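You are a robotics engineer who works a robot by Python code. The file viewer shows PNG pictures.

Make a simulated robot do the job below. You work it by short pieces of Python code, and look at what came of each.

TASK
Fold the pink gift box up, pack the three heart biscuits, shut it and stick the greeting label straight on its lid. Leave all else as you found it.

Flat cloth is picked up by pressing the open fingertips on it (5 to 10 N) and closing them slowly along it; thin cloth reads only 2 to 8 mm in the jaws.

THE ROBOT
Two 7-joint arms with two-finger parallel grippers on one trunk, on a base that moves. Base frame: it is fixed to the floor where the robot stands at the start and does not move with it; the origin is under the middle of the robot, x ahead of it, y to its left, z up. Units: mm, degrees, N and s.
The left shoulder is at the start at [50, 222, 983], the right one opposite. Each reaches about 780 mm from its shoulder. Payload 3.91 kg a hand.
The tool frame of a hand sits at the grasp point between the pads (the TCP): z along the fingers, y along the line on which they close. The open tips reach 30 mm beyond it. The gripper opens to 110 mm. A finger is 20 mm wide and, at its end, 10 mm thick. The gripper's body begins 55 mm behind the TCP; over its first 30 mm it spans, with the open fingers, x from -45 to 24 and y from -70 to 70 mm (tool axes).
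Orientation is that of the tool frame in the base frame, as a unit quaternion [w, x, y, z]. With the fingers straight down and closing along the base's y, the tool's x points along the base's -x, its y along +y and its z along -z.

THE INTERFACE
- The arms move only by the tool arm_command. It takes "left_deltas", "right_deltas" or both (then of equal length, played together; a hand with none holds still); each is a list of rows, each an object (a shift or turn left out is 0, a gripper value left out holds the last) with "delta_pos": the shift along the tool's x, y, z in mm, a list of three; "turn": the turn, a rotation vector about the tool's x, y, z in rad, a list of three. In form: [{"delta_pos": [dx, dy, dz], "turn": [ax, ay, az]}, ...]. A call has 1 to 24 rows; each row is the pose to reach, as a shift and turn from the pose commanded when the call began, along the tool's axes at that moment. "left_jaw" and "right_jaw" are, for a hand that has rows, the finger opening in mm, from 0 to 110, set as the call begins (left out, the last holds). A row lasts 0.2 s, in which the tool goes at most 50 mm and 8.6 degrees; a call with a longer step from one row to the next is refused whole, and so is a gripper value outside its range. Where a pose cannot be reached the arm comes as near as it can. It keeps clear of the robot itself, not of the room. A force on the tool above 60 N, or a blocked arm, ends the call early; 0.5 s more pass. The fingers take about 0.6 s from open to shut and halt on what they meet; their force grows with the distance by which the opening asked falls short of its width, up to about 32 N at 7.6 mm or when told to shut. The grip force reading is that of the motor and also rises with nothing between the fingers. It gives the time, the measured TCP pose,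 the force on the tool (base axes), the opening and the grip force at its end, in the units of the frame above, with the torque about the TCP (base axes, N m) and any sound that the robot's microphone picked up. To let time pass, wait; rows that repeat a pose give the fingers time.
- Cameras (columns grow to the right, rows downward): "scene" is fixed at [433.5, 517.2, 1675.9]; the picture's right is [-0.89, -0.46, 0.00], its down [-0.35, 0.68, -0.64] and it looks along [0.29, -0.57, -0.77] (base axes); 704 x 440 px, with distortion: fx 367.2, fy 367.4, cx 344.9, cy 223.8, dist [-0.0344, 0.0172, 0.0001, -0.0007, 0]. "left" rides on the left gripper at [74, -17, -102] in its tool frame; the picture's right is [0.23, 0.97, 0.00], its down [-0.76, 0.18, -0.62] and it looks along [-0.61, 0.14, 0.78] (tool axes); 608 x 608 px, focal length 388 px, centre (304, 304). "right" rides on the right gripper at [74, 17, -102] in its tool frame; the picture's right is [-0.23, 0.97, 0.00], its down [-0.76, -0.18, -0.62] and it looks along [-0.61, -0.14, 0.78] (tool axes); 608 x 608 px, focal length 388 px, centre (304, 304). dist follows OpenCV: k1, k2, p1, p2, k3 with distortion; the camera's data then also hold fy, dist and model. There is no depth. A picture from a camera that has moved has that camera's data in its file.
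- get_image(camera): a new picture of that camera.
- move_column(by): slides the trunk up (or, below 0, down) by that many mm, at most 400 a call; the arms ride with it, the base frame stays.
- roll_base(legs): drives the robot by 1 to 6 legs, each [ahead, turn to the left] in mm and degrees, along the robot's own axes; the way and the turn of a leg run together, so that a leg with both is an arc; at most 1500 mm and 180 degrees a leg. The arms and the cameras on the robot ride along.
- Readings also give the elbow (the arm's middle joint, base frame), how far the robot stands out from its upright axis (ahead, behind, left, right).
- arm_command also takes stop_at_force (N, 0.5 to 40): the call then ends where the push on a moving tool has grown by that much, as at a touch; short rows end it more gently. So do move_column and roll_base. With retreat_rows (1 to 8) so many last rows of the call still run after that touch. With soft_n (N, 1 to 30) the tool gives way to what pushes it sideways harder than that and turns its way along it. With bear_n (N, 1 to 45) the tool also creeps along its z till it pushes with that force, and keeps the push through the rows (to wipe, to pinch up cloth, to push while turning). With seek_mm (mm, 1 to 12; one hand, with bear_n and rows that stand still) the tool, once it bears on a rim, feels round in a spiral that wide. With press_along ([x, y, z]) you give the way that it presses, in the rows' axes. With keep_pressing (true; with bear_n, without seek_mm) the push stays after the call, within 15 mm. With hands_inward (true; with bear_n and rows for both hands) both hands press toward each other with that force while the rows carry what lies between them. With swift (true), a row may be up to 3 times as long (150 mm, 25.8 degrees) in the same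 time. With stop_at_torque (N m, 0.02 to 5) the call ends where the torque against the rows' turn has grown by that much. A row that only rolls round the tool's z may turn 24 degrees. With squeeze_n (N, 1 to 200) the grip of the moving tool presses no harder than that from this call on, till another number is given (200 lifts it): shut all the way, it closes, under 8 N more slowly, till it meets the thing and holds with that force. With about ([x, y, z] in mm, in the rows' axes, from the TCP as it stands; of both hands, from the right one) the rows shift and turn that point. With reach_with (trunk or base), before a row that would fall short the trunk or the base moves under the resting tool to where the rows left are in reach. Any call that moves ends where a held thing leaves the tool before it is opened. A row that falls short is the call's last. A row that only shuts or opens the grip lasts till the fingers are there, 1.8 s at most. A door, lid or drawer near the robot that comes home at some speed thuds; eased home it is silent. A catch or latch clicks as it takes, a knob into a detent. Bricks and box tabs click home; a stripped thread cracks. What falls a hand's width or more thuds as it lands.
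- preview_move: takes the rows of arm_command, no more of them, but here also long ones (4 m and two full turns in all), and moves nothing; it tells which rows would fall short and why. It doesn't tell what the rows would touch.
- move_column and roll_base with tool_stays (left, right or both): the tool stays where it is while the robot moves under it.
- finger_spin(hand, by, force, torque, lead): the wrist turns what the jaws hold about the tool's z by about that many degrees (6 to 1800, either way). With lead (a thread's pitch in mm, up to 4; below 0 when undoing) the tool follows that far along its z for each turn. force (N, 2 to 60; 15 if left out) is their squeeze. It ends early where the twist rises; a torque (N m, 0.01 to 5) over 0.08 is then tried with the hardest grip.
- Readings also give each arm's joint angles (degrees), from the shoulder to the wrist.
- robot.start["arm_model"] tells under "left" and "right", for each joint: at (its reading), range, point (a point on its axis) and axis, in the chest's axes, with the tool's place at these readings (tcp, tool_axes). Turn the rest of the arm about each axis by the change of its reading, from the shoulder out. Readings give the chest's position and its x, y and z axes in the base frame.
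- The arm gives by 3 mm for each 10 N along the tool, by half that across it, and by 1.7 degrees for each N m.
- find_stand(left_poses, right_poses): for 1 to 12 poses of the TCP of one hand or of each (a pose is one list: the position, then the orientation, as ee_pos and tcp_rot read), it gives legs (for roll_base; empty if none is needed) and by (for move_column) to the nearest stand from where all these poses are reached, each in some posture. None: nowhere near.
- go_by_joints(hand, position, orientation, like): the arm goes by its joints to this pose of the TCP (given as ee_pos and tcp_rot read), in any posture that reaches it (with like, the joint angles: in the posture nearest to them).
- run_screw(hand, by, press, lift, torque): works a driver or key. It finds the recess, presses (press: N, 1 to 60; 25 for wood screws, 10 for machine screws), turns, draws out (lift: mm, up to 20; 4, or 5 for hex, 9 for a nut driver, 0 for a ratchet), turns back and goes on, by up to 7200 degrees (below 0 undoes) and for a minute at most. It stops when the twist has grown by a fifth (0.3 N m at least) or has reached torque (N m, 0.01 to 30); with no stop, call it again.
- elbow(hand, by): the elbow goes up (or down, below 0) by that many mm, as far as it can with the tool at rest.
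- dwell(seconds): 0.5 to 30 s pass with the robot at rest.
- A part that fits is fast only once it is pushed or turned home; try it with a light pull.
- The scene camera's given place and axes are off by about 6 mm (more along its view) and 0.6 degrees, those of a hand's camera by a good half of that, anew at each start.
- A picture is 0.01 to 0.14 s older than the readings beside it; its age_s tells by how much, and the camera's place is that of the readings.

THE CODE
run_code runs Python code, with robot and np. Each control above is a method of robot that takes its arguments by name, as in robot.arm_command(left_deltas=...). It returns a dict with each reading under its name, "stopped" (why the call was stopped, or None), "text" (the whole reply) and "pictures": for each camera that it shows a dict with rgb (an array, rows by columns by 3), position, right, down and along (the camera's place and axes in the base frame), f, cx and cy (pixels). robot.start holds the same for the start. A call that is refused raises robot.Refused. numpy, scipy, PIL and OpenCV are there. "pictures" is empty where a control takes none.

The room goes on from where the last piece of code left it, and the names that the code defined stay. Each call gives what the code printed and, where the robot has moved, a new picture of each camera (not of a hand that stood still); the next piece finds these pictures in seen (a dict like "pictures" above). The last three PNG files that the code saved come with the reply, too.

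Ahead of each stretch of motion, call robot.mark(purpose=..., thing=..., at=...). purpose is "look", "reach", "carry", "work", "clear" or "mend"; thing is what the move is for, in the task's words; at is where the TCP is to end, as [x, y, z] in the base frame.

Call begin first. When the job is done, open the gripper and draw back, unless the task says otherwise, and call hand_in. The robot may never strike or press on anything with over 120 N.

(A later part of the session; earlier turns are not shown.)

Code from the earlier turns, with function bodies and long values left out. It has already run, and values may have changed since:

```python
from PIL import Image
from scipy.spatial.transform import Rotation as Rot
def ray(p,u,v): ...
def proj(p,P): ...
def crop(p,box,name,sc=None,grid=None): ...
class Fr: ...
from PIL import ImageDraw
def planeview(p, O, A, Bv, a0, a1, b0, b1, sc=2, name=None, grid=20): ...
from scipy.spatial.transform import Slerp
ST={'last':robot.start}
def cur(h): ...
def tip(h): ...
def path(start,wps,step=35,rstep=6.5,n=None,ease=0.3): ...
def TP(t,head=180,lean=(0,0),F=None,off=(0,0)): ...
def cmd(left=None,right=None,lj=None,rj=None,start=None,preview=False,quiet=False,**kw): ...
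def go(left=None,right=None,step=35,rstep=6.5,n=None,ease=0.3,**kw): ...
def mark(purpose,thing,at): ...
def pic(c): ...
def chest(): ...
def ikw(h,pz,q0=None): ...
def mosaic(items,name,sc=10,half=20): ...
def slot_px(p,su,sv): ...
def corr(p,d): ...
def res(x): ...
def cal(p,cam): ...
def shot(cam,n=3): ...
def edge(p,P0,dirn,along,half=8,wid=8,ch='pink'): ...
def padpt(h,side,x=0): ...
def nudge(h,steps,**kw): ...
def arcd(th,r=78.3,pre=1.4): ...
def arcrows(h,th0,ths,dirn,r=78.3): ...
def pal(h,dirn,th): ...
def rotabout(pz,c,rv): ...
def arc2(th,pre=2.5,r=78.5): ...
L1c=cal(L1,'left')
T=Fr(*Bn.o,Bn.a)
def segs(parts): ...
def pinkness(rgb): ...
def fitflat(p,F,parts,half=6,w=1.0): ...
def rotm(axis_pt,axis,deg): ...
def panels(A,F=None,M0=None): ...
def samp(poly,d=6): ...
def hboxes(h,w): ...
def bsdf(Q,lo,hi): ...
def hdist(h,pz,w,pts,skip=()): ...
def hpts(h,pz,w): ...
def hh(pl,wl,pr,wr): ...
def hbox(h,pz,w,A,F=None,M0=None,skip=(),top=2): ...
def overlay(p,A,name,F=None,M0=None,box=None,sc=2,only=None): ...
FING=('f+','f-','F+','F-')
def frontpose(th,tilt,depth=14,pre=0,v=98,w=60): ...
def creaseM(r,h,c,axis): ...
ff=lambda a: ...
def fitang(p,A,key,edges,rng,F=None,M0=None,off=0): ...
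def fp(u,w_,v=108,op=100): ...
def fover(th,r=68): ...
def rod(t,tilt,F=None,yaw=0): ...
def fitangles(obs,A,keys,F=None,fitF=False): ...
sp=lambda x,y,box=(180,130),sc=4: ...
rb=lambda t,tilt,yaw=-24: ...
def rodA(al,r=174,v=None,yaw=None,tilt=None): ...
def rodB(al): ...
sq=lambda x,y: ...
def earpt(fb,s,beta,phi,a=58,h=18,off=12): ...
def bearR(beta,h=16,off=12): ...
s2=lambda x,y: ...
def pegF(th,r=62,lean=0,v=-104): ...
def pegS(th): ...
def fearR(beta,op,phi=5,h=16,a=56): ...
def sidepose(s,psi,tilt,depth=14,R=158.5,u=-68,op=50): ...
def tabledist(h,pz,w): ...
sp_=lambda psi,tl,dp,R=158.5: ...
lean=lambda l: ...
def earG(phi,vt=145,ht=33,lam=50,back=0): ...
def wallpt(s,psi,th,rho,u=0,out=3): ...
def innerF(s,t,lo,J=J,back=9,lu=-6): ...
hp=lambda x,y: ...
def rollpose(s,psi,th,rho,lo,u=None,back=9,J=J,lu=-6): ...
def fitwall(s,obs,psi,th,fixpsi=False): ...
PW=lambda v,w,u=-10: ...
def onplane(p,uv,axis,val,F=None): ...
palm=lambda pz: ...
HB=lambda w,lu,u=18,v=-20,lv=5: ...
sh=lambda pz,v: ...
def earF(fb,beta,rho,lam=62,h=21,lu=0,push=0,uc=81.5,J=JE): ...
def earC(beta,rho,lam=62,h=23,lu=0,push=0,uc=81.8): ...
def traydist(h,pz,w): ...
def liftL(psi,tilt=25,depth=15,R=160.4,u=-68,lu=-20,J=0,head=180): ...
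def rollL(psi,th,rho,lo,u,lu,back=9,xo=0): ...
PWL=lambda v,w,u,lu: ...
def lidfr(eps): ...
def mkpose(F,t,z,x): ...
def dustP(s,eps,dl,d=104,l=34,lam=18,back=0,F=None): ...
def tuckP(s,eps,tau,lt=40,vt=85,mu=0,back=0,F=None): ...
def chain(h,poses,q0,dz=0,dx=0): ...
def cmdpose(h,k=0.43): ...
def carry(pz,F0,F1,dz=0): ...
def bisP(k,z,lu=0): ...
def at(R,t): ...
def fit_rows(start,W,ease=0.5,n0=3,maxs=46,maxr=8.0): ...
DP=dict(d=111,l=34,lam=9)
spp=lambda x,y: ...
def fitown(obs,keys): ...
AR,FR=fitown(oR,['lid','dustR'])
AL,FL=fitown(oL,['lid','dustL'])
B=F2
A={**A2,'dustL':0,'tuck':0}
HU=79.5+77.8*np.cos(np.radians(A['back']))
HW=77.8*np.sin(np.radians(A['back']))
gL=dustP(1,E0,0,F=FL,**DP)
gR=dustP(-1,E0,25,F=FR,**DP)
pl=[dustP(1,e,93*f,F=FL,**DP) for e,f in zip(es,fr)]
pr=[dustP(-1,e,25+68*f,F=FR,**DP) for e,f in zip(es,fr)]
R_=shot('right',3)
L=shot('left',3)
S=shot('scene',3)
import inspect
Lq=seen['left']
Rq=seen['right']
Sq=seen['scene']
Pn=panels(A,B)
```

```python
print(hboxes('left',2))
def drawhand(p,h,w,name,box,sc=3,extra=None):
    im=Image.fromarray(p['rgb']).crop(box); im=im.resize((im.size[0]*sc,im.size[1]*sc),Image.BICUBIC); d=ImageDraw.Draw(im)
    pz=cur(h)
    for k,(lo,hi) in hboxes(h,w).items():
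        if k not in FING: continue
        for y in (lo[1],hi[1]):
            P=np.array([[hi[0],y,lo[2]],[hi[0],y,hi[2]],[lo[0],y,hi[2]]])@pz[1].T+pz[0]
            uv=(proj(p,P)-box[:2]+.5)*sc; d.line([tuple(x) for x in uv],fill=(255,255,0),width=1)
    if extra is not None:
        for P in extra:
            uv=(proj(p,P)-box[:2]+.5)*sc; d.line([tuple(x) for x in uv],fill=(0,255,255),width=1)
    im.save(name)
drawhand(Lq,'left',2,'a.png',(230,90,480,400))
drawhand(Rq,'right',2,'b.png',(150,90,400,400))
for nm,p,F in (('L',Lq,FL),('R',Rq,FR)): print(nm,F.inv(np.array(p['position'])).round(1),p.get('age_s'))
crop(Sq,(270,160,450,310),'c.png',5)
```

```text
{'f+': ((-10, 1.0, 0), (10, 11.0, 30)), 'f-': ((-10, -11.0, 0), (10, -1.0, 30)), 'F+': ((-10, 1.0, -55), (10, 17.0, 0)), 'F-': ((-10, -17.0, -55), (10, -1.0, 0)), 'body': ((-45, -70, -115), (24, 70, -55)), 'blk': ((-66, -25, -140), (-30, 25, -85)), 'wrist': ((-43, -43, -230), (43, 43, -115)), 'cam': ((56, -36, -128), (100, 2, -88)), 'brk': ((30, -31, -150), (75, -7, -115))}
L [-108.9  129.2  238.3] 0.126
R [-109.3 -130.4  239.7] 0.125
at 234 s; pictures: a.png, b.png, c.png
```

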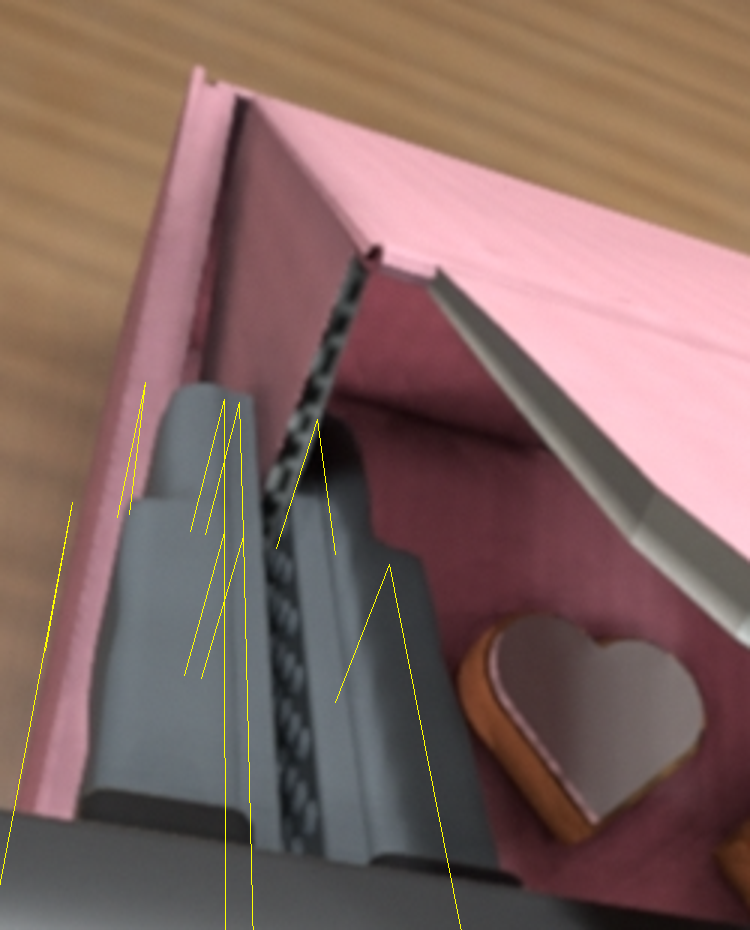

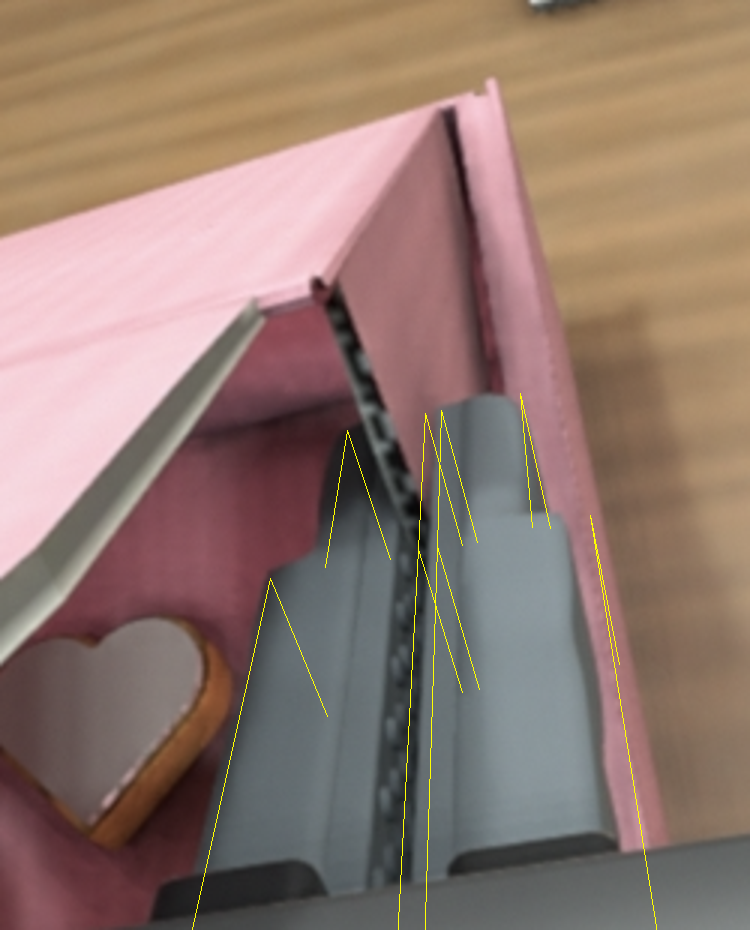

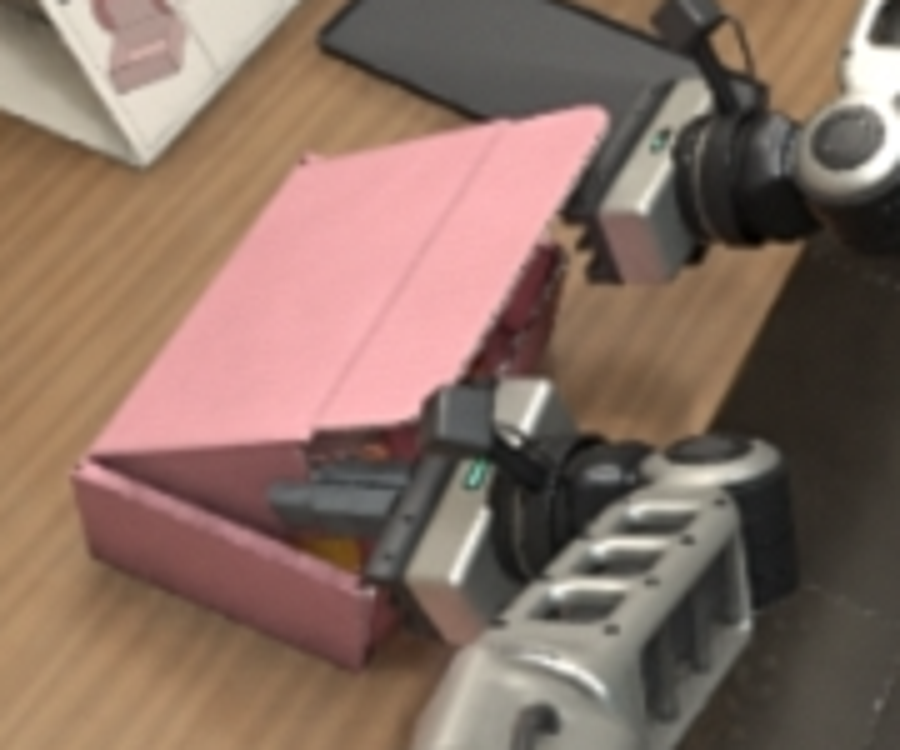

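```python
overlay(Sq,A,'a.png',box=(270,160,450,310),sc=5,only=['lid','tuck','back','sideL','dustL','front'])
rng=np.arange(50,72,.25)
print([(180-A['back']-a,s) for a,s in fitang(Sq,A,'lid',[('lid',0),('tuck',0),('tuck',3)],rng)])
print([(180-A['back']-a,s) for a,s in fitang(Lq,A,'lid',[('tuck',7)],rng,F=FL)])
# tuck side edge in the hand cameras, on the plane of the lid
def onlid(p,uv,eps,F):
    e,n=lidfr(eps); o=F.P([HU,0,HW]); nn=F.R@n; d=ray(p,*uv); d=d[1] if isinstance(d,tuple) else d
    c=np.array(p['position']); P=c+d*((o-c)@nn)/(d@nn); q=F.inv(P)-[HU,0,HW]; return round(q@e,1),round(q[1],1)
for eps in (33,35.5,38):
    print(eps,[onlid(Lq,sp(x,y,(230,90),3),eps,FL) for x,y in [(375,255),(435,275),(645,515)]],[onlid(Rq,sp(x,y,(150,90),3),eps,FR) for x,y in [(318,290),(258,305),(52,580)]],
      [onlid(Sq,sp(x,y,(270,160),5),eps,B) for x,y in [(310,432),(505,122),(600,108),(92,458)]])
```

```text
[(np.float64(36.33629297436052), 1029), (np.float64(29.086292974360518), 220), (np.float64(24.836292974360518), 155)]
[(np.float64(39.58629297436052), 57), (np.float64(41.08629297436052), 35), (np.float64(25.586292974360518), 29)]
33 [(np.float64(103.1), np.float64(96.7)), (np.float64(104.3), np.float64(88.9)), (np.float64(170.4), np.float64(84.2))] [(np.float64(118.0), np.float64(-101.7)), (np.float64(116.8), np.float64(-94.0)), (np.float64(181.9), np.float64(-90.4))] [(np.float64(144.0), np.float64(96.5)), (np.float64(143.2), np.float64(-127.2)), (np.float64(203.9), np.float64(-124.9)), (np.float64(2.9), np.float64(108.8))]
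35.5 [(np.float64(133.8), np.float64(103.4)), (np.float64(135.1), np.float64(97.3)), (np.float64(195.0), np.float64(97.7))] [(np.float64(147.8), np.float64(-108.0)), (np.float64(146.6), np.float64(-102.0)), (np.float64(203.5), np.float64(-102.5))] [(np.float64(153.0), np.float64(103.3)), (np.float64(152.2), np.float64(-117.0)), (np.float64(215.3), np.float64(-110.6)), (np.float64(3.1), np.float64(108.9))]
38 [(np.float64(191.3), np.float64(115.8)), (np.float64(192.2), np.float64(112.7)), (np.float64(228.4), np.float64(115.8))] [(np.float64(198.3), np.float64(-118.6)), (np.float64(197.4), np.float64(-115.4)), (np.float64(231.6), np.float64(-117.9))] [(np.float64(163.6), np.float64(110.9)), (np.float64(162.7), np.float64(-105.5)), (np.float64(228.4), np.float64(-94.6)), (np.float64(3.4), np.float64(109.1))]
at 234 s; pictures: a.png
```

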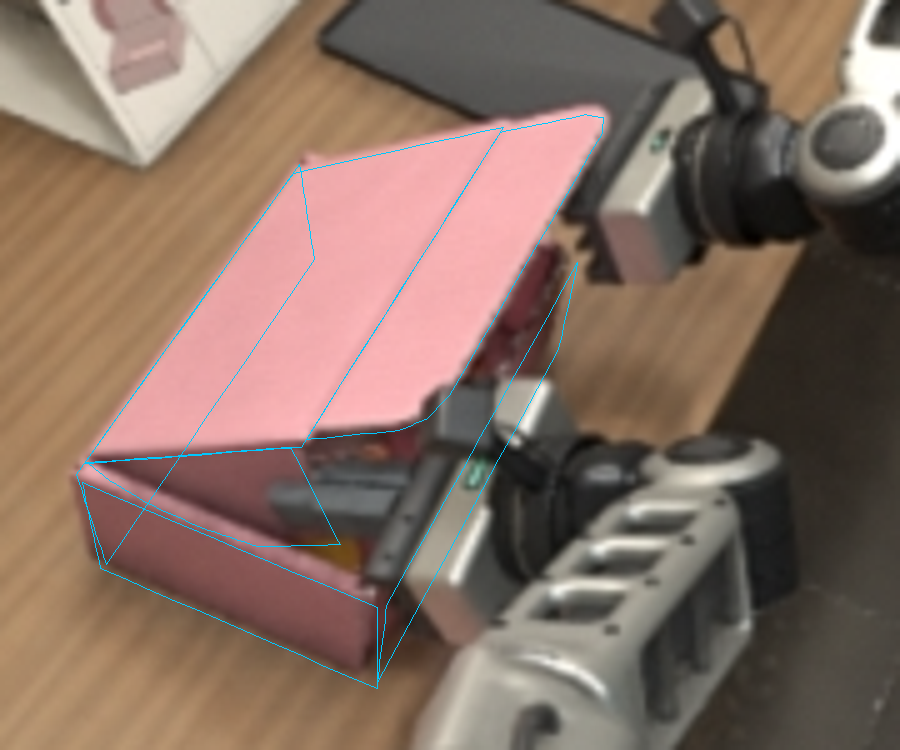

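```python
pics={k:v for k,v in globals().items() if isinstance(v,dict) and 'rgb' in v}
print([(k,v['rgb'].shape[1]) for k,v in pics.items()])
S9=shot('scene',4)
crop(S9,(275,215,375,305),'a.png',9)
ks=[k for k,v in pics.items() if v['rgb'].shape[1]==704 and k not in ('Sq','S9','p')]
print(ks)
```

```text
[('p', 608), ('S0', 704), ('L0', 608), ('R1', 608), ('L1', 608), ('S1', 704), ('R2', 608), ('L2', 608), ('P_', 608), ('R2c', 608), ('S_', 704), ('Pa', 608), ('Pb', 608), ('S0c', 704), ('L0c', 608), ('L1c', 608), ('R1c', 608), ('R0c', 608), ('L_', 608), ('La', 608), ('R_', 608), ('S', 704), ('L', 608), ('Rw', 608), ('Ry', 608), ('Rr', 608), ('Lq', 608), ('Rq', 608), ('Sq', 704)]
['S0', 'S1', 'S_', 'S0c', 'S']
at 234 s; pictures: a.png
```

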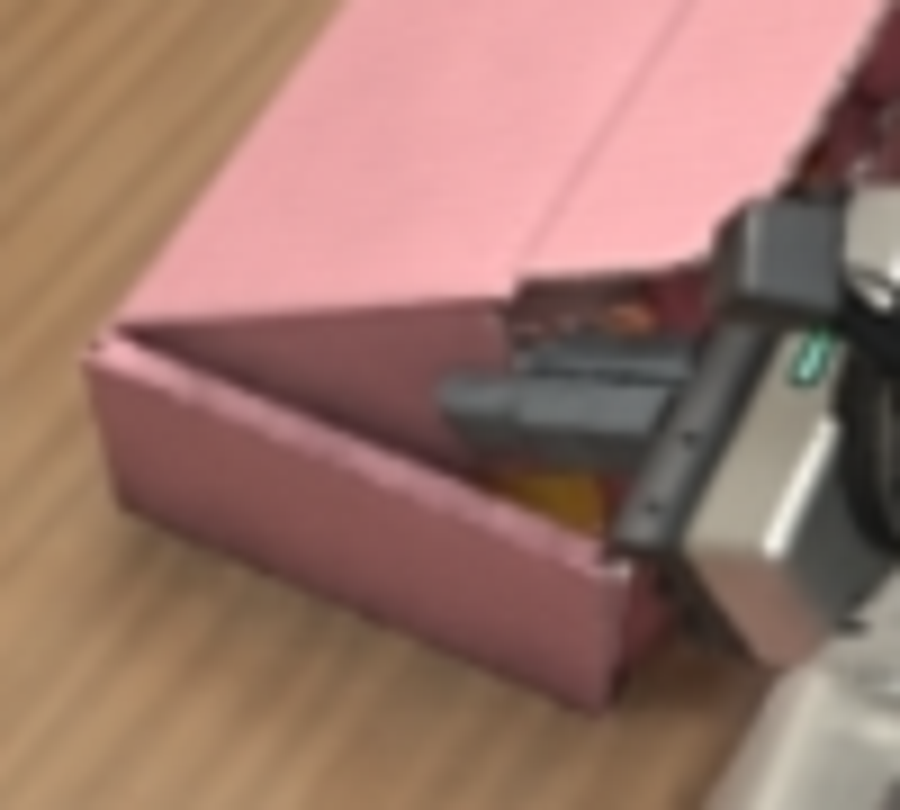

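```python
crop(S,(275,215,375,305),'a.png',9)
overlay(S,A,'b.png',box=(270,160,450,310),sc=5,only=['back','sideL','sideR','front'])
def onv(p,uv,v,F=B):
    d=ray(p,*uv); d=d[1] if isinstance(d,tuple) else d; c=F.inv(np.array(p['position'])); d=F.R.T@d; return (c+d*(v-c[1])/d[1]).round(1)
for xy,v in [((90,355),123),((120,505),123),((595,712),123),((618,575),123),((510,305),112),((510,370),110),((485,475),108),((440,395),120)]:
    q=onv(S9,sp(*xy,(275,215),9),v); e,n=lidfr(35.5); print(xy,q,'d,l',round((q-[HU,0,HW])@e,1),round((q-[HU,0,HW])@n,1))
print(B.inv(panels(A,B)['sideL']).round(1))
```

```text
(90, 355) [ 88.7 123.   78.2] d,l -1.2 -1.7
(120, 505) [ 90.2 123.    1.1] d,l -47.2 60.2
(595, 712) [-65.1 123.   -0.4] d,l 78.4 151.6
(618, 575) [-72.9 123.   78.2] d,l 130.4 92.1
(510, 305) [-38.7 112.  163.9] d,l 152.3 2.5
(510, 370) [-36.5 110.  132.1] d,l 132.1 27.1
(485, 475) [-25.7 108.   73.6] d,l 89.3 68.4
(440, 395) [-21.2 120.  124.4] d,l 115.1 24.5
[[-81.  123.5   0. ]
 [ 81.  123.5   0. ]
 [ 81.  123.5  78.5]
 [-81.  123.5  78.5]]
at 234 s; pictures: a.png, b.png
```

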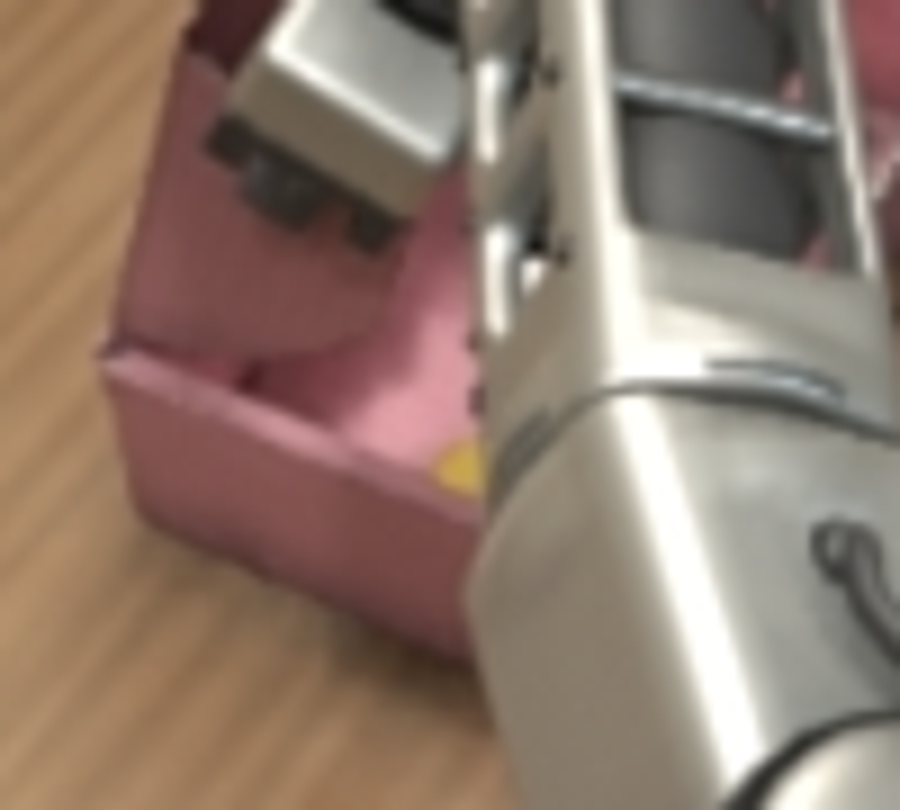

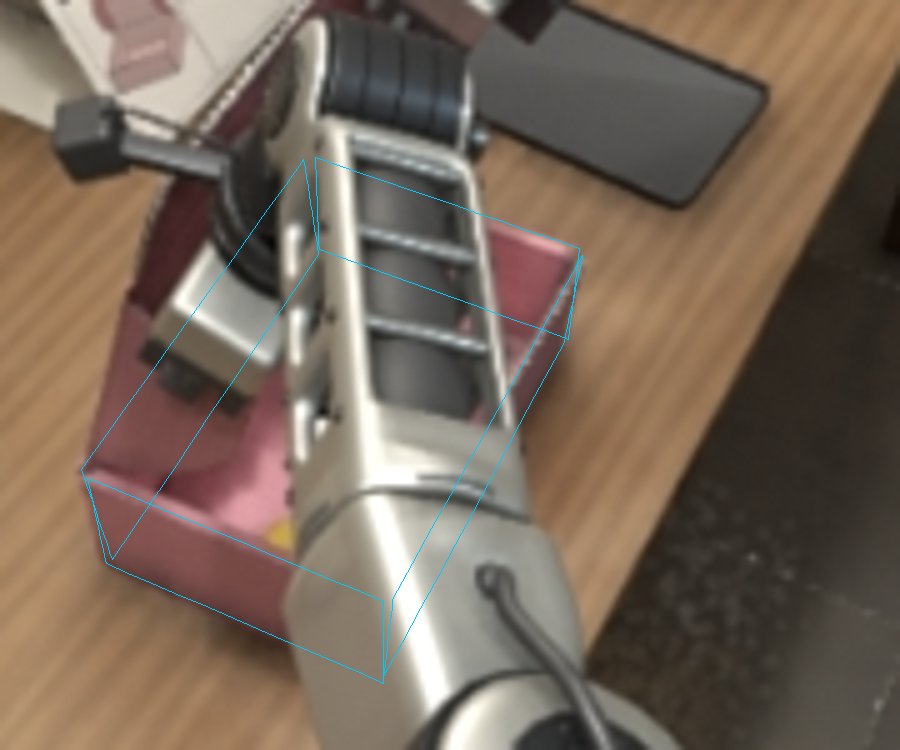

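```python
L9=shot('left',3); R9=shot('right',3)
o=B.P(7,0,0); B2=Fr(o[0],o[1],B.o[2],B.a)
A2={**A,'back':90.,'lid':90-35.5}
overlay(S9,A2,'a.png',F=B2,box=(270,160,450,310),sc=5,only=['lid','tuck','back','sideL','dustL','front'])
overlay(L9,A2,'b.png',F=B2,box=(230,90,480,400),sc=3,only=['lid','tuck','back','sideL','dustL'])
overlay(R9,A2,'c.png',F=B2,box=(150,90,400,400),sc=3,only=['lid','tuck','back','sideR','dustR'])
print(B.inv(panels(A2,B2)['lid']).round(1), B.inv(panels(A2,B2)['front']).round(1))
```

```text
[[  86.5 -112.5   77.8]
 [ -38.6 -112.5  167.1]
 [ -38.6  112.5  167.1]
 [  86.5  112.5   77.8]] [[ -72.5 -120.     0. ]
 [ -72.5  120.     0. ]
 [ -77.3  120.    77.7]
 [ -77.3 -120.    77.7]]
at 234 s; pictures: a.png, b.png, c.png
```

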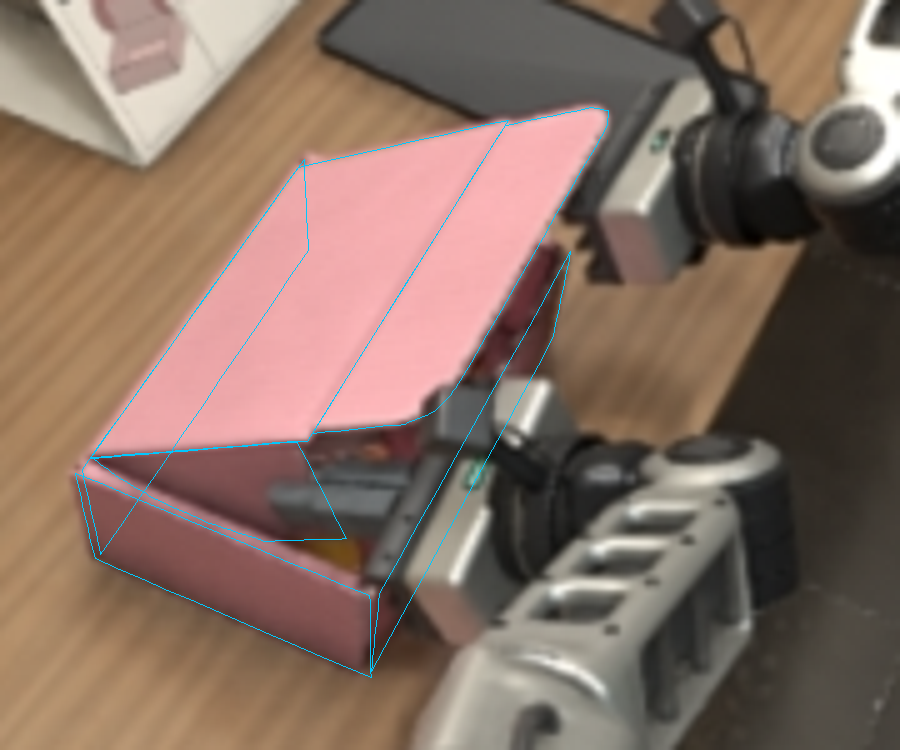

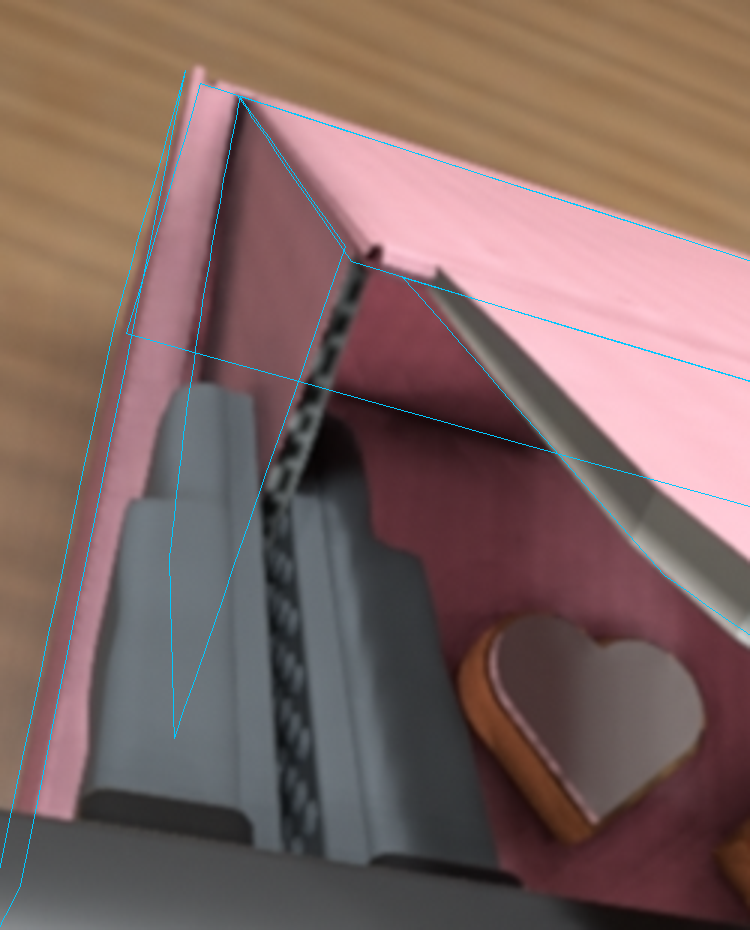

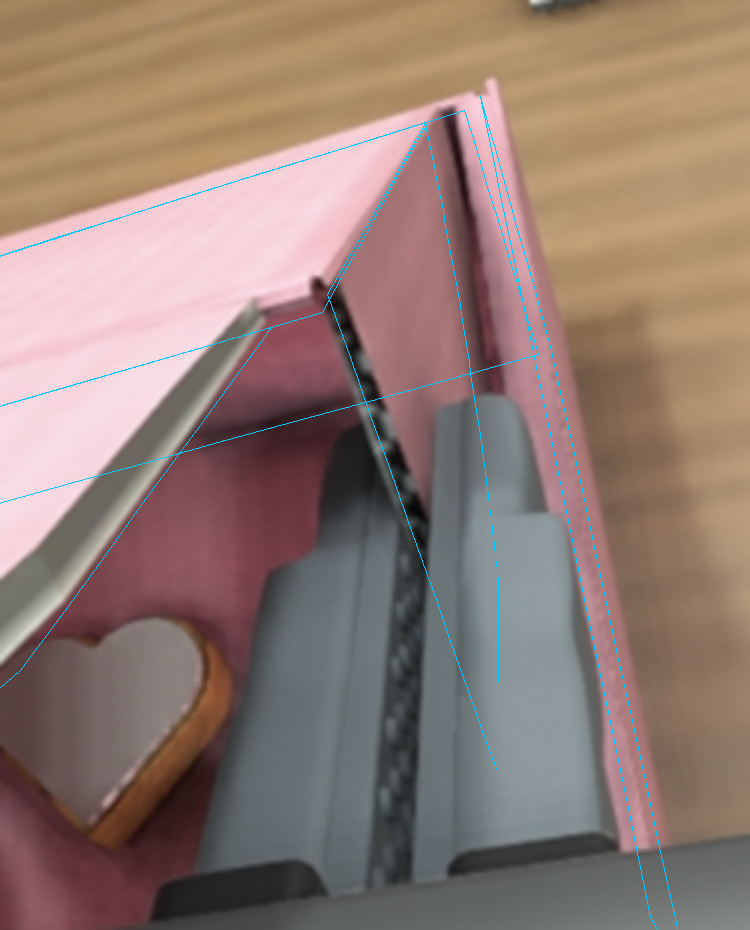

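```python
ims=[]
for k in ['L0c','R0c','L1c','R1c','La','L_','R_','L']:
    im=Image.fromarray(globals()[k]['rgb']).resize((400,400)); ImageDraw.Draw(im).text((5,5),k,fill=(255,255,0)); ims.append(np.array(im))
Image.fromarray(np.vstack([np.hstack(ims[:4]),np.hstack(ims[4:])])).save('a.png')
```

```text
at 234 s; pictures: a.png
```

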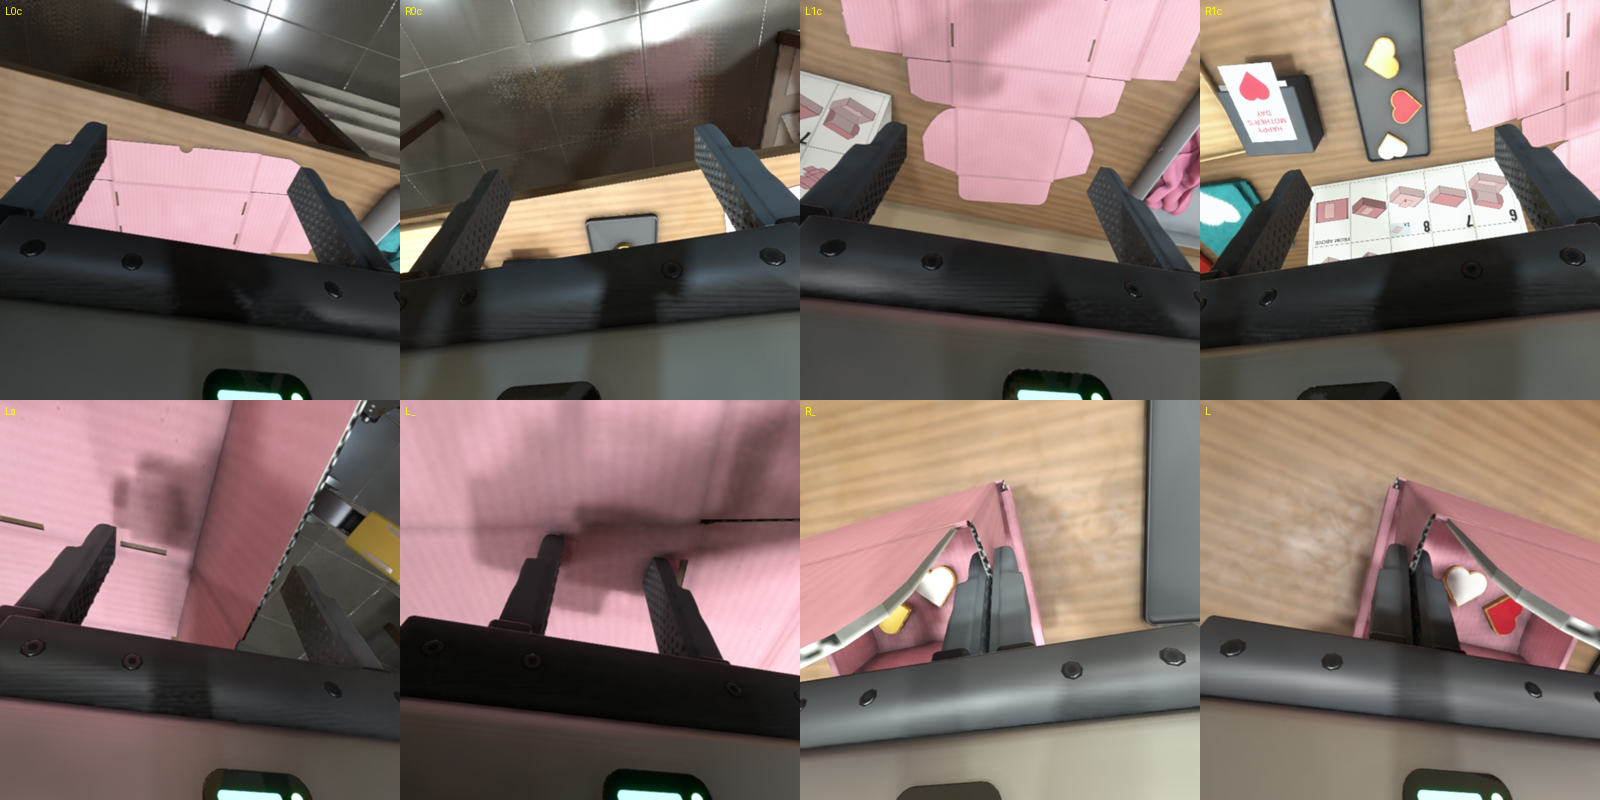

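```python
print(T.o,T.a)
im=planeview(L1c,T.P(0,0,1.4),T.R[:,1],T.R[:,0],-210,210,140,410,sc=3,name='a.png',grid=20)
crop(L1c,(170,150,470,330),'b.png',4)
```

```text
[596.143  45.    851.7  ] -1.45
at 234 s; pictures: a.png, b.png
```

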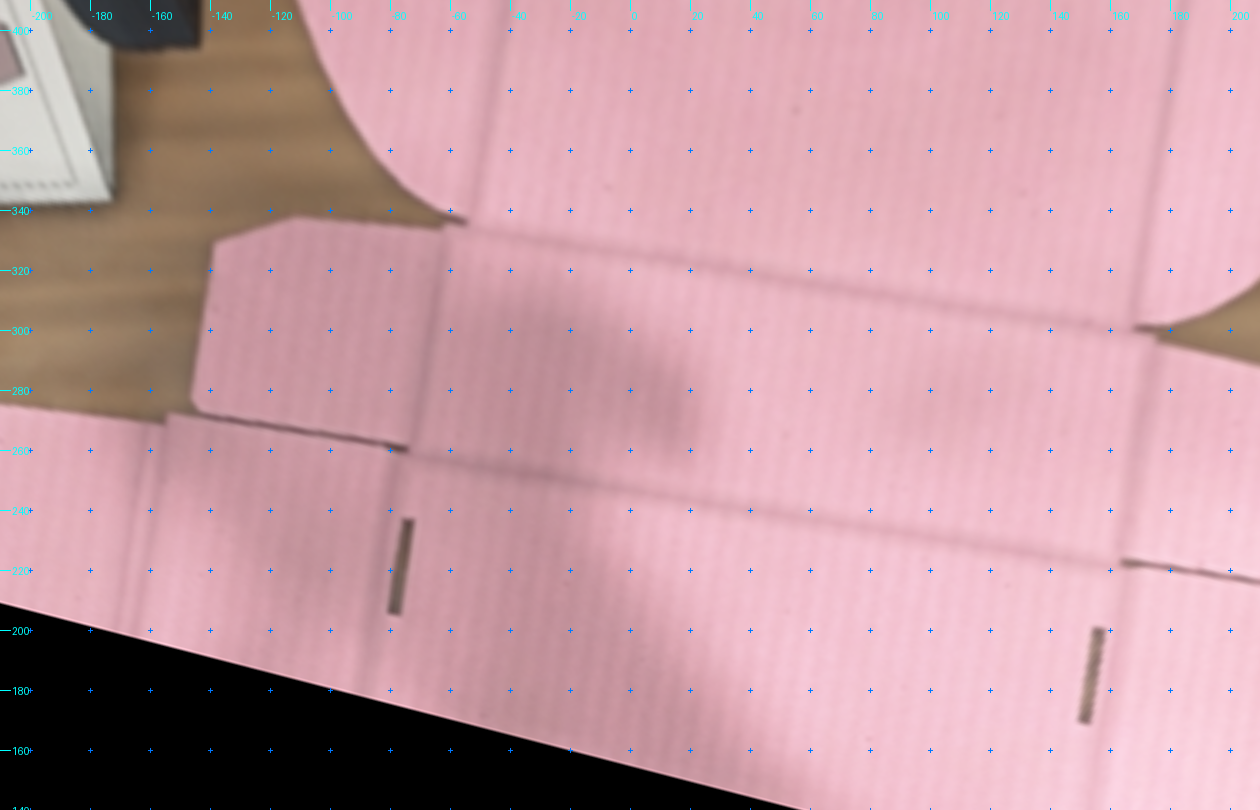

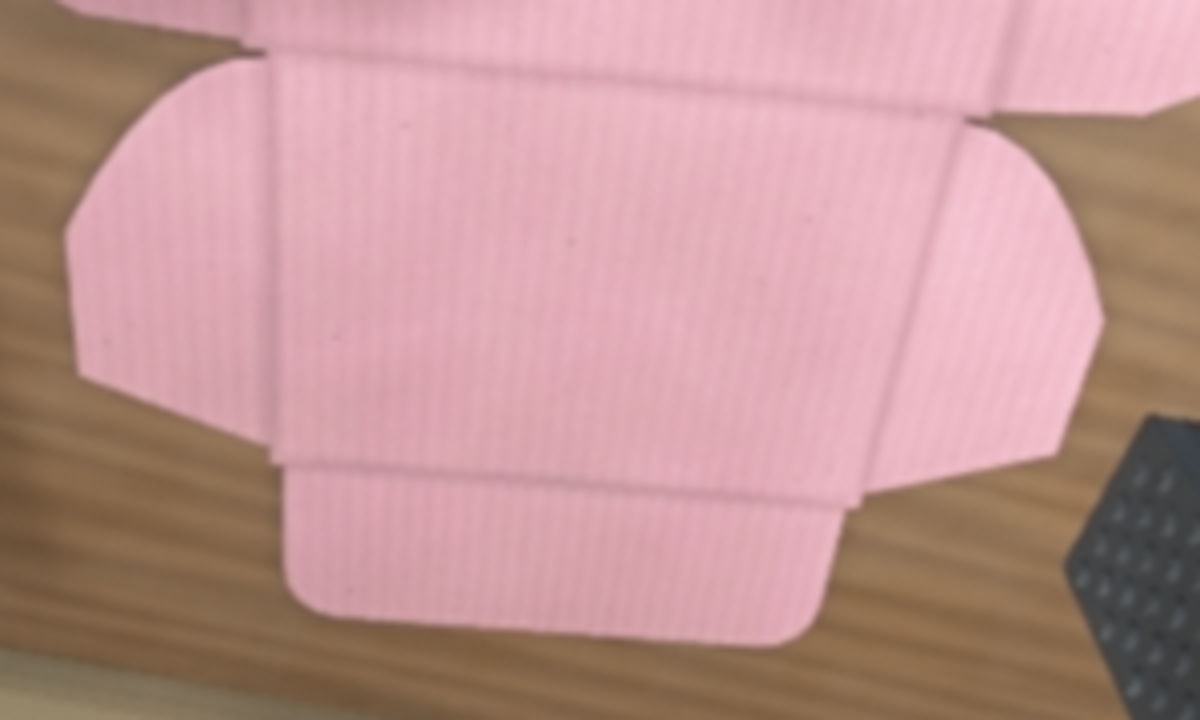

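```python
A.update(back=90.,lid=90-35.5); B_old=B
EPS=36.0
st=pl[-1]
def shift(pz,du=0,dv=0,dw=0): return (pz[0]+B.D(du,dv,dw),pz[1])
def blend(a,b,t): return Slerp([0,1],Rot.from_matrix([a,b]))(t).as_matrix()
goal=tuckP(1,EPS,0,lt=42,vt=85,F=FL)
pre=tuckP(1,EPS,0,lt=42,vt=85,back=45,F=FL)
w1=dustP(1,35.5,93,back=42,F=FL,**DP)
print(np.degrees(Rot.from_matrix(w1[1].T@pre[1]).magnitude()), B.inv(w1[0]+30*w1[1][:,2]).round(), B.inv(pre[0]+30*pre[1][:,2]).round())
def mid(t,tipB): return at(blend(w1[1],pre[1],t),B.P(tipB))
W=[w1,mid(.12,[-76,140,135]),mid(.45,[-80,160,160]),mid(.85,[-74,152,186]),pre,goal]
pL=fit_rows(st,W,ease=0.3); print(len(pL))
ch=chain('left',pL,ST['last']['left_joint angles'])
for pz,c in zip(pL,ch): print(B.inv(pz[0]+30*pz[1][:,2]).round(),hbox('left',pz,30,A,B2,top=2),'hh',hh(pz,30,cur('right'),2),'tray',traydist('left',pz,30),'tab',tabledist('left',pz,30),c)
```

```text
124.08654267782468 [-62. 111. 133.] [-72. 131. 192.]
23
[-49. 110. 127.] dustL/f+:15.0 tuck/body:24.9 hh (np.float64(73.2), 'body') tray 251.7 tab 118.4 ([113, 30, -122, 135, -150, 87, 122], np.float64(0.0), 9, 4)
[-63. 111. 133.] dustL/f+:23.4 lid/f+:30.4 hh (np.float64(74.0), 'body') tray 253.6 tab 124.5 ([114, 30, -120, 138, -149, 88, 123], np.float64(0.0), 6, 4)
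[-70. 118. 134.] dustL/f+:25.6 tuck/f+:32.4 hh (np.float64(83.9), 'body') tray 246.1 tab 124.1 ([111, 38, -116, 140, -148, 85, 119], np.float64(0.0), 4, 4)
[-74. 132. 134.] dustL/f+:29.4 tuck/f+:33.6 hh (np.float64(100.9), 'body') tray 232.1 tab 123.0 ([105, 47, -108, 142, -148, 82, 112], np.float64(0.0), 2, 4)
[-76. 141. 135.] dustL/f+:32.8 tuck/F+:33.2 hh (np.float64(114.9), 'body') tray 222.1 tab 122.6 ([97, 54, -98, 142, -144, 77, 105], np.float64(0.0), 1, 4)
[-77. 147. 138.] tuck/F+:33.0 dustL/f+:36.4 hh (np.float64(126.6), 'body') tray 215.4 tab 123.7 ([91, 60, -89, 141, -138, 73, 100], np.float64(0.0), 2, 4)
[-78. 152. 142.] tuck/F+:34.9 lid/f+:38.6 hh (np.float64(139.5), 'body') tray 208.8 tab 126.1 ([86, 64, -81, 140, -131, 67, 95], np.float64(0.0), 4, 4)
[-78. 156. 146.] tuck/f+:36.5 lid/f+:40.9 hh (np.float64(153.1), 'body') tray 202.6 tab 129.7 ([83, 68, -76, 137, -121, 61, 90], np.float64(0.0), 6, 4)
[-79. 159. 152.] tuck/f+:38.1 lid/f+:43.8 hh (np.float64(166.7), 'body') tray 196.1 tab 133.9 ([81, 71, -72, 134, -111, 56, 84], np.float64(0.0), 9, 4)
[-80. 160. 157.] tuck/f+:38.6 lid/f+:46.5 hh (np.float64(177.6), 'f+') tray 190.3 tab 138.2 ([79, 72, -70, 131, -99, 52, 78], np.float64(0.0), 13, 4)
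[-80. 160. 161.] tuck/f+:37.1 lid/f+:48.1 hh (np.float64(178.7), 'f+') tray 184.2 tab 141.8 ([77, 73, -67, 127, -88, 50, 72], np.float64(0.0), 17, 4)
[-80. 158. 166.] tuck/f+:34.9 lid/f+:49.1 hh (np.float64(179.6), 'f+') tray 176.9 tab 145.8 ([74, 74, -65, 122, -77, 48, 65], np.float64(0.0), 21, 4)
[-79. 157. 170.] tuck/f+:33.7 lid/f+:50.2 hh (np.float64(180.7), 'f+') tray 168.4 tab 150.2 ([71, 73, -63, 118, -66, 48, 59], np.float64(0.0), 25, 4)
[-78. 155. 174.] tuck/f+:34.0 lid/f+:51.2 hh (np.float64(182.4), 'f+') tray 160.5 tab 153.3 ([68, 72, -61, 114, -56, 49, 54], np.float64(0.0), 30, 4)
[-77. 154. 178.] tuck/f+:35.7 lid/f+:51.6 hh (np.float64(184.4), 'f+') tray 153.6 tab 149.1 ([66, 71, -59, 110, -48, 51, 49], np.float64(0.0), 34, 4)
[-75. 153. 182.] tuck/f+:38.2 lid/f+:51.7 hh (np.float64(186.5), 'f+') tray 142.1 tab 143.8 ([63, 69, -58, 106, -41, 53, 46], np.float64(0.0), 37, 4)
[-74. 152. 185.] tuck/f+:40.4 lid/f+:51.8 hh (np.float64(188.6), 'f+') tray 131.1 tab 138.7 ([60, 68, -57, 103, -35, 55, 44], np.float64(0.0), 40, 4)
[-74. 151. 187.] tuck/f+:41.2 lid/f+:51.4 hh (np.float64(189.8), 'f+') tray 119.2 tab 133.9 ([58, 66, -56, 100, -30, 57, 43], np.float64(0.0), 43, 4)
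[-73. 147. 189.] tuck/f+:38.9 lid/f+:48.5 hh (np.float64(187.1), 'f+') tray 103.4 tab 125.9 ([56, 64, -55, 98, -26, 58, 42], np.float64(0.0), 45, 4)
[-73. 140. 191.] tuck/f+:34.4 lid/f+:44.4 hh (np.float64(180.0), 'f-') tray 88.2 tab 115.6 ([55, 62, -55, 97, -23, 59, 41], np.float64(0.0), 47, 4)
[-72. 131. 192.] tuck/f-:27.8 lid/f-:39.9 hh (np.float64(171.2), 'f-') tray 76.7 tab 106.6 ([53, 60, -54, 96, -20, 59, 41], np.float64(0.0), 48, 4)
[-72. 114. 192.] tuck/f-:15.2 lid/f-:35.1 hh (np.float64(153.6), 'f-') tray 84.0 tab 106.0 ([54, 58, -55, 97, -21, 57, 42], np.float64(0.0), 47, 4)
[-72.  86. 192.] tuck/f-:13.8 lid/f-:35.3 hh (np.float64(125.5), 'f-') tray 102.2 tab 106.0 ([55, 55, -56, 99, -24, 52, 44], np.float64(0.0), 45, 4)
at 234 s; pictures: none, as the robot has not moved
```

```python
w1=dustP(1,35.5,93,back=37,F=FL,**DP)
W=[w1,mid(.17,[-66,136,137]),mid(.5,[-70,150,163]),mid(.88,[-71,144,187]),tuckP(1,EPS,0,lt=42,vt=85,back=38,F=FL),goal]
pL=fit_rows(st,W,ease=0.3); print(len(pL))
ch=chain('left',pL,ST['last']['left_joint angles'])
for pz,c in zip(pL,ch): print(B.inv(pz[0]+30*pz[1][:,2]).round(),hbox('left',pz,30,A,B2,top=2),c)
print(pL[0][0]-st[0])
r=cmd(left=[st]+pL,start={'left':st},preview=True)
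```

```text
23
[-49. 110. 126.] dustL/f+:14.9 tuck/body:25.5 ([113, 30, -122, 135, -150, 87, 122], np.float64(0.0), 9, 4)
[-58. 111. 132.] dustL/f+:19.6 tuck/body:26.1 ([113, 32, -120, 137, -149, 87, 122], np.float64(0.0), 7, 4)
[-61. 114. 134.] dustL/f+:19.3 tuck/body:23.8 ([110, 38, -115, 138, -148, 84, 118], np.float64(0.0), 6, 4)
[-63. 122. 135.] dustL/f+:18.8 tuck/body:22.9 ([105, 45, -108, 139, -147, 80, 112], np.float64(0.0), 5, 4)
[-65. 131. 136.] dustL/f+:21.0 tuck/body:23.3 ([98, 52, -99, 139, -143, 76, 106], np.float64(0.0), 4, 4)
[-66. 137. 138.] tuck/F+:22.5 dustL/f+:23.4 ([92, 57, -90, 139, -138, 72, 101], np.float64(0.0), 5, 4)
[-67. 141. 141.] tuck/F+:22.8 lid/f+:25.0 ([87, 61, -83, 137, -131, 67, 96], np.float64(0.0), 6, 4)
[-68. 144. 145.] tuck/f+:24.0 lid/f+:25.8 ([84, 64, -78, 135, -122, 62, 91], np.float64(0.0), 9, 4)
[-69. 148. 151.] tuck/f+:25.4 lid/f+:28.3 ([82, 67, -74, 132, -112, 57, 86], np.float64(0.0), 11, 4)
[-69. 150. 156.] tuck/f+:26.5 lid/f+:31.8 ([80, 69, -71, 129, -101, 53, 80], np.float64(0.0), 15, 4)
[-70. 150. 161.] tuck/f+:26.1 lid/f+:35.1 ([78, 70, -68, 125, -90, 50, 73], np.float64(0.0), 19, 4)
[-70. 149. 165.] tuck/f+:24.7 lid/f+:37.4 ([75, 71, -66, 121, -79, 49, 67], np.float64(0.0), 23, 4)
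[-71. 148. 169.] tuck/f+:24.4 lid/f+:39.6 ([72, 70, -64, 117, -68, 48, 61], np.float64(0.0), 27, 4)
[-71. 147. 173.] tuck/f+:25.7 lid/f+:41.2 ([69, 70, -62, 113, -59, 49, 55], np.float64(0.0), 30, 4)
[-71. 146. 177.] tuck/f+:28.1 lid/f+:42.3 ([66, 69, -60, 109, -50, 51, 51], np.float64(0.0), 34, 4)
[-71. 145. 181.] tuck/f+:30.9 lid/f+:43.4 ([63, 67, -58, 106, -43, 53, 48], np.float64(0.0), 37, 4)
[-71. 145. 184.] tuck/f+:32.9 lid/f+:44.3 ([61, 66, -57, 103, -37, 54, 45], np.float64(0.0), 40, 4)
[-71. 144. 186.] tuck/f+:34.5 lid/f+:45.1 ([59, 65, -56, 101, -32, 56, 44], np.float64(0.0), 43, 4)
[-71. 142. 188.] tuck/f+:34.6 lid/f+:44.7 ([57, 63, -55, 99, -28, 58, 43], np.float64(0.0), 45, 4)
[-72. 136. 190.] tuck/f+:30.7 lid/f-:41.5 ([55, 62, -54, 97, -24, 58, 42], np.float64(0.0), 46, 4)
[-72. 127. 192.] tuck/f-:24.5 lid/f-:37.8 ([54, 60, -54, 97, -22, 58, 42], np.float64(0.0), 47, 4)
[-72. 112. 192.] tuck/f-:14.8 lid/f-:35.2 ([53, 58, -54, 97, -22, 56, 43], np.float64(0.0), 46, 4)
[-72.  86. 192.] tuck/f-:13.8 lid/f-:35.3 ([54, 55, -55, 99, -24, 52, 44], np.float64(0.0), 45, 4)
[-25.24754325  -0.96941273  11.89134435]
every row is in reach
at 234 s; pictures: scene
```

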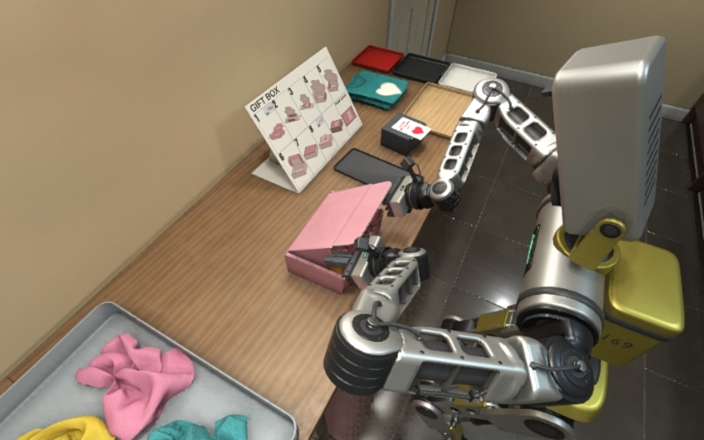

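```python
mark('reach','tuck flap of the gift box lid',goal)
r=cmd(left=[st]+pL,lj=30,start={'left':st})
L9=shot('left',3); S9=shot('scene',3)
A['lid']=90-EPS
overlay(L9,A,'a.png',F=B2,sc=2,only=['lid','tuck','back','sideL','dustL','front'])
```

```text
t=239.5 stopped=None
  left: tipB=[-70.8  84.6 191.7] zB=[ 0.004 -1.     0.005] head=-0.0 F_B=[ 0.9 -0.2 -0.6] T_B=[ 0.03  0.01 -0.01] w=29.8 g=0.0 q=[86, 59, -97, 99, 6, 49, 22]
  right: tipB=[ -24.7 -110.   116.6] zB=[ 0.896 -0.012 -0.444] head=-6.4 F_B=[-0.4 -0.4  0.7] T_B=[-0.08  0.03 -0.03] w=2.1 g=32.2 q=[105, 37, -116, 130, -156, 81, 111]
  > left joints allow a turn about the tool's z of: [240.0, -170.0]
at 239 s; pictures: scene, left, a.png
```

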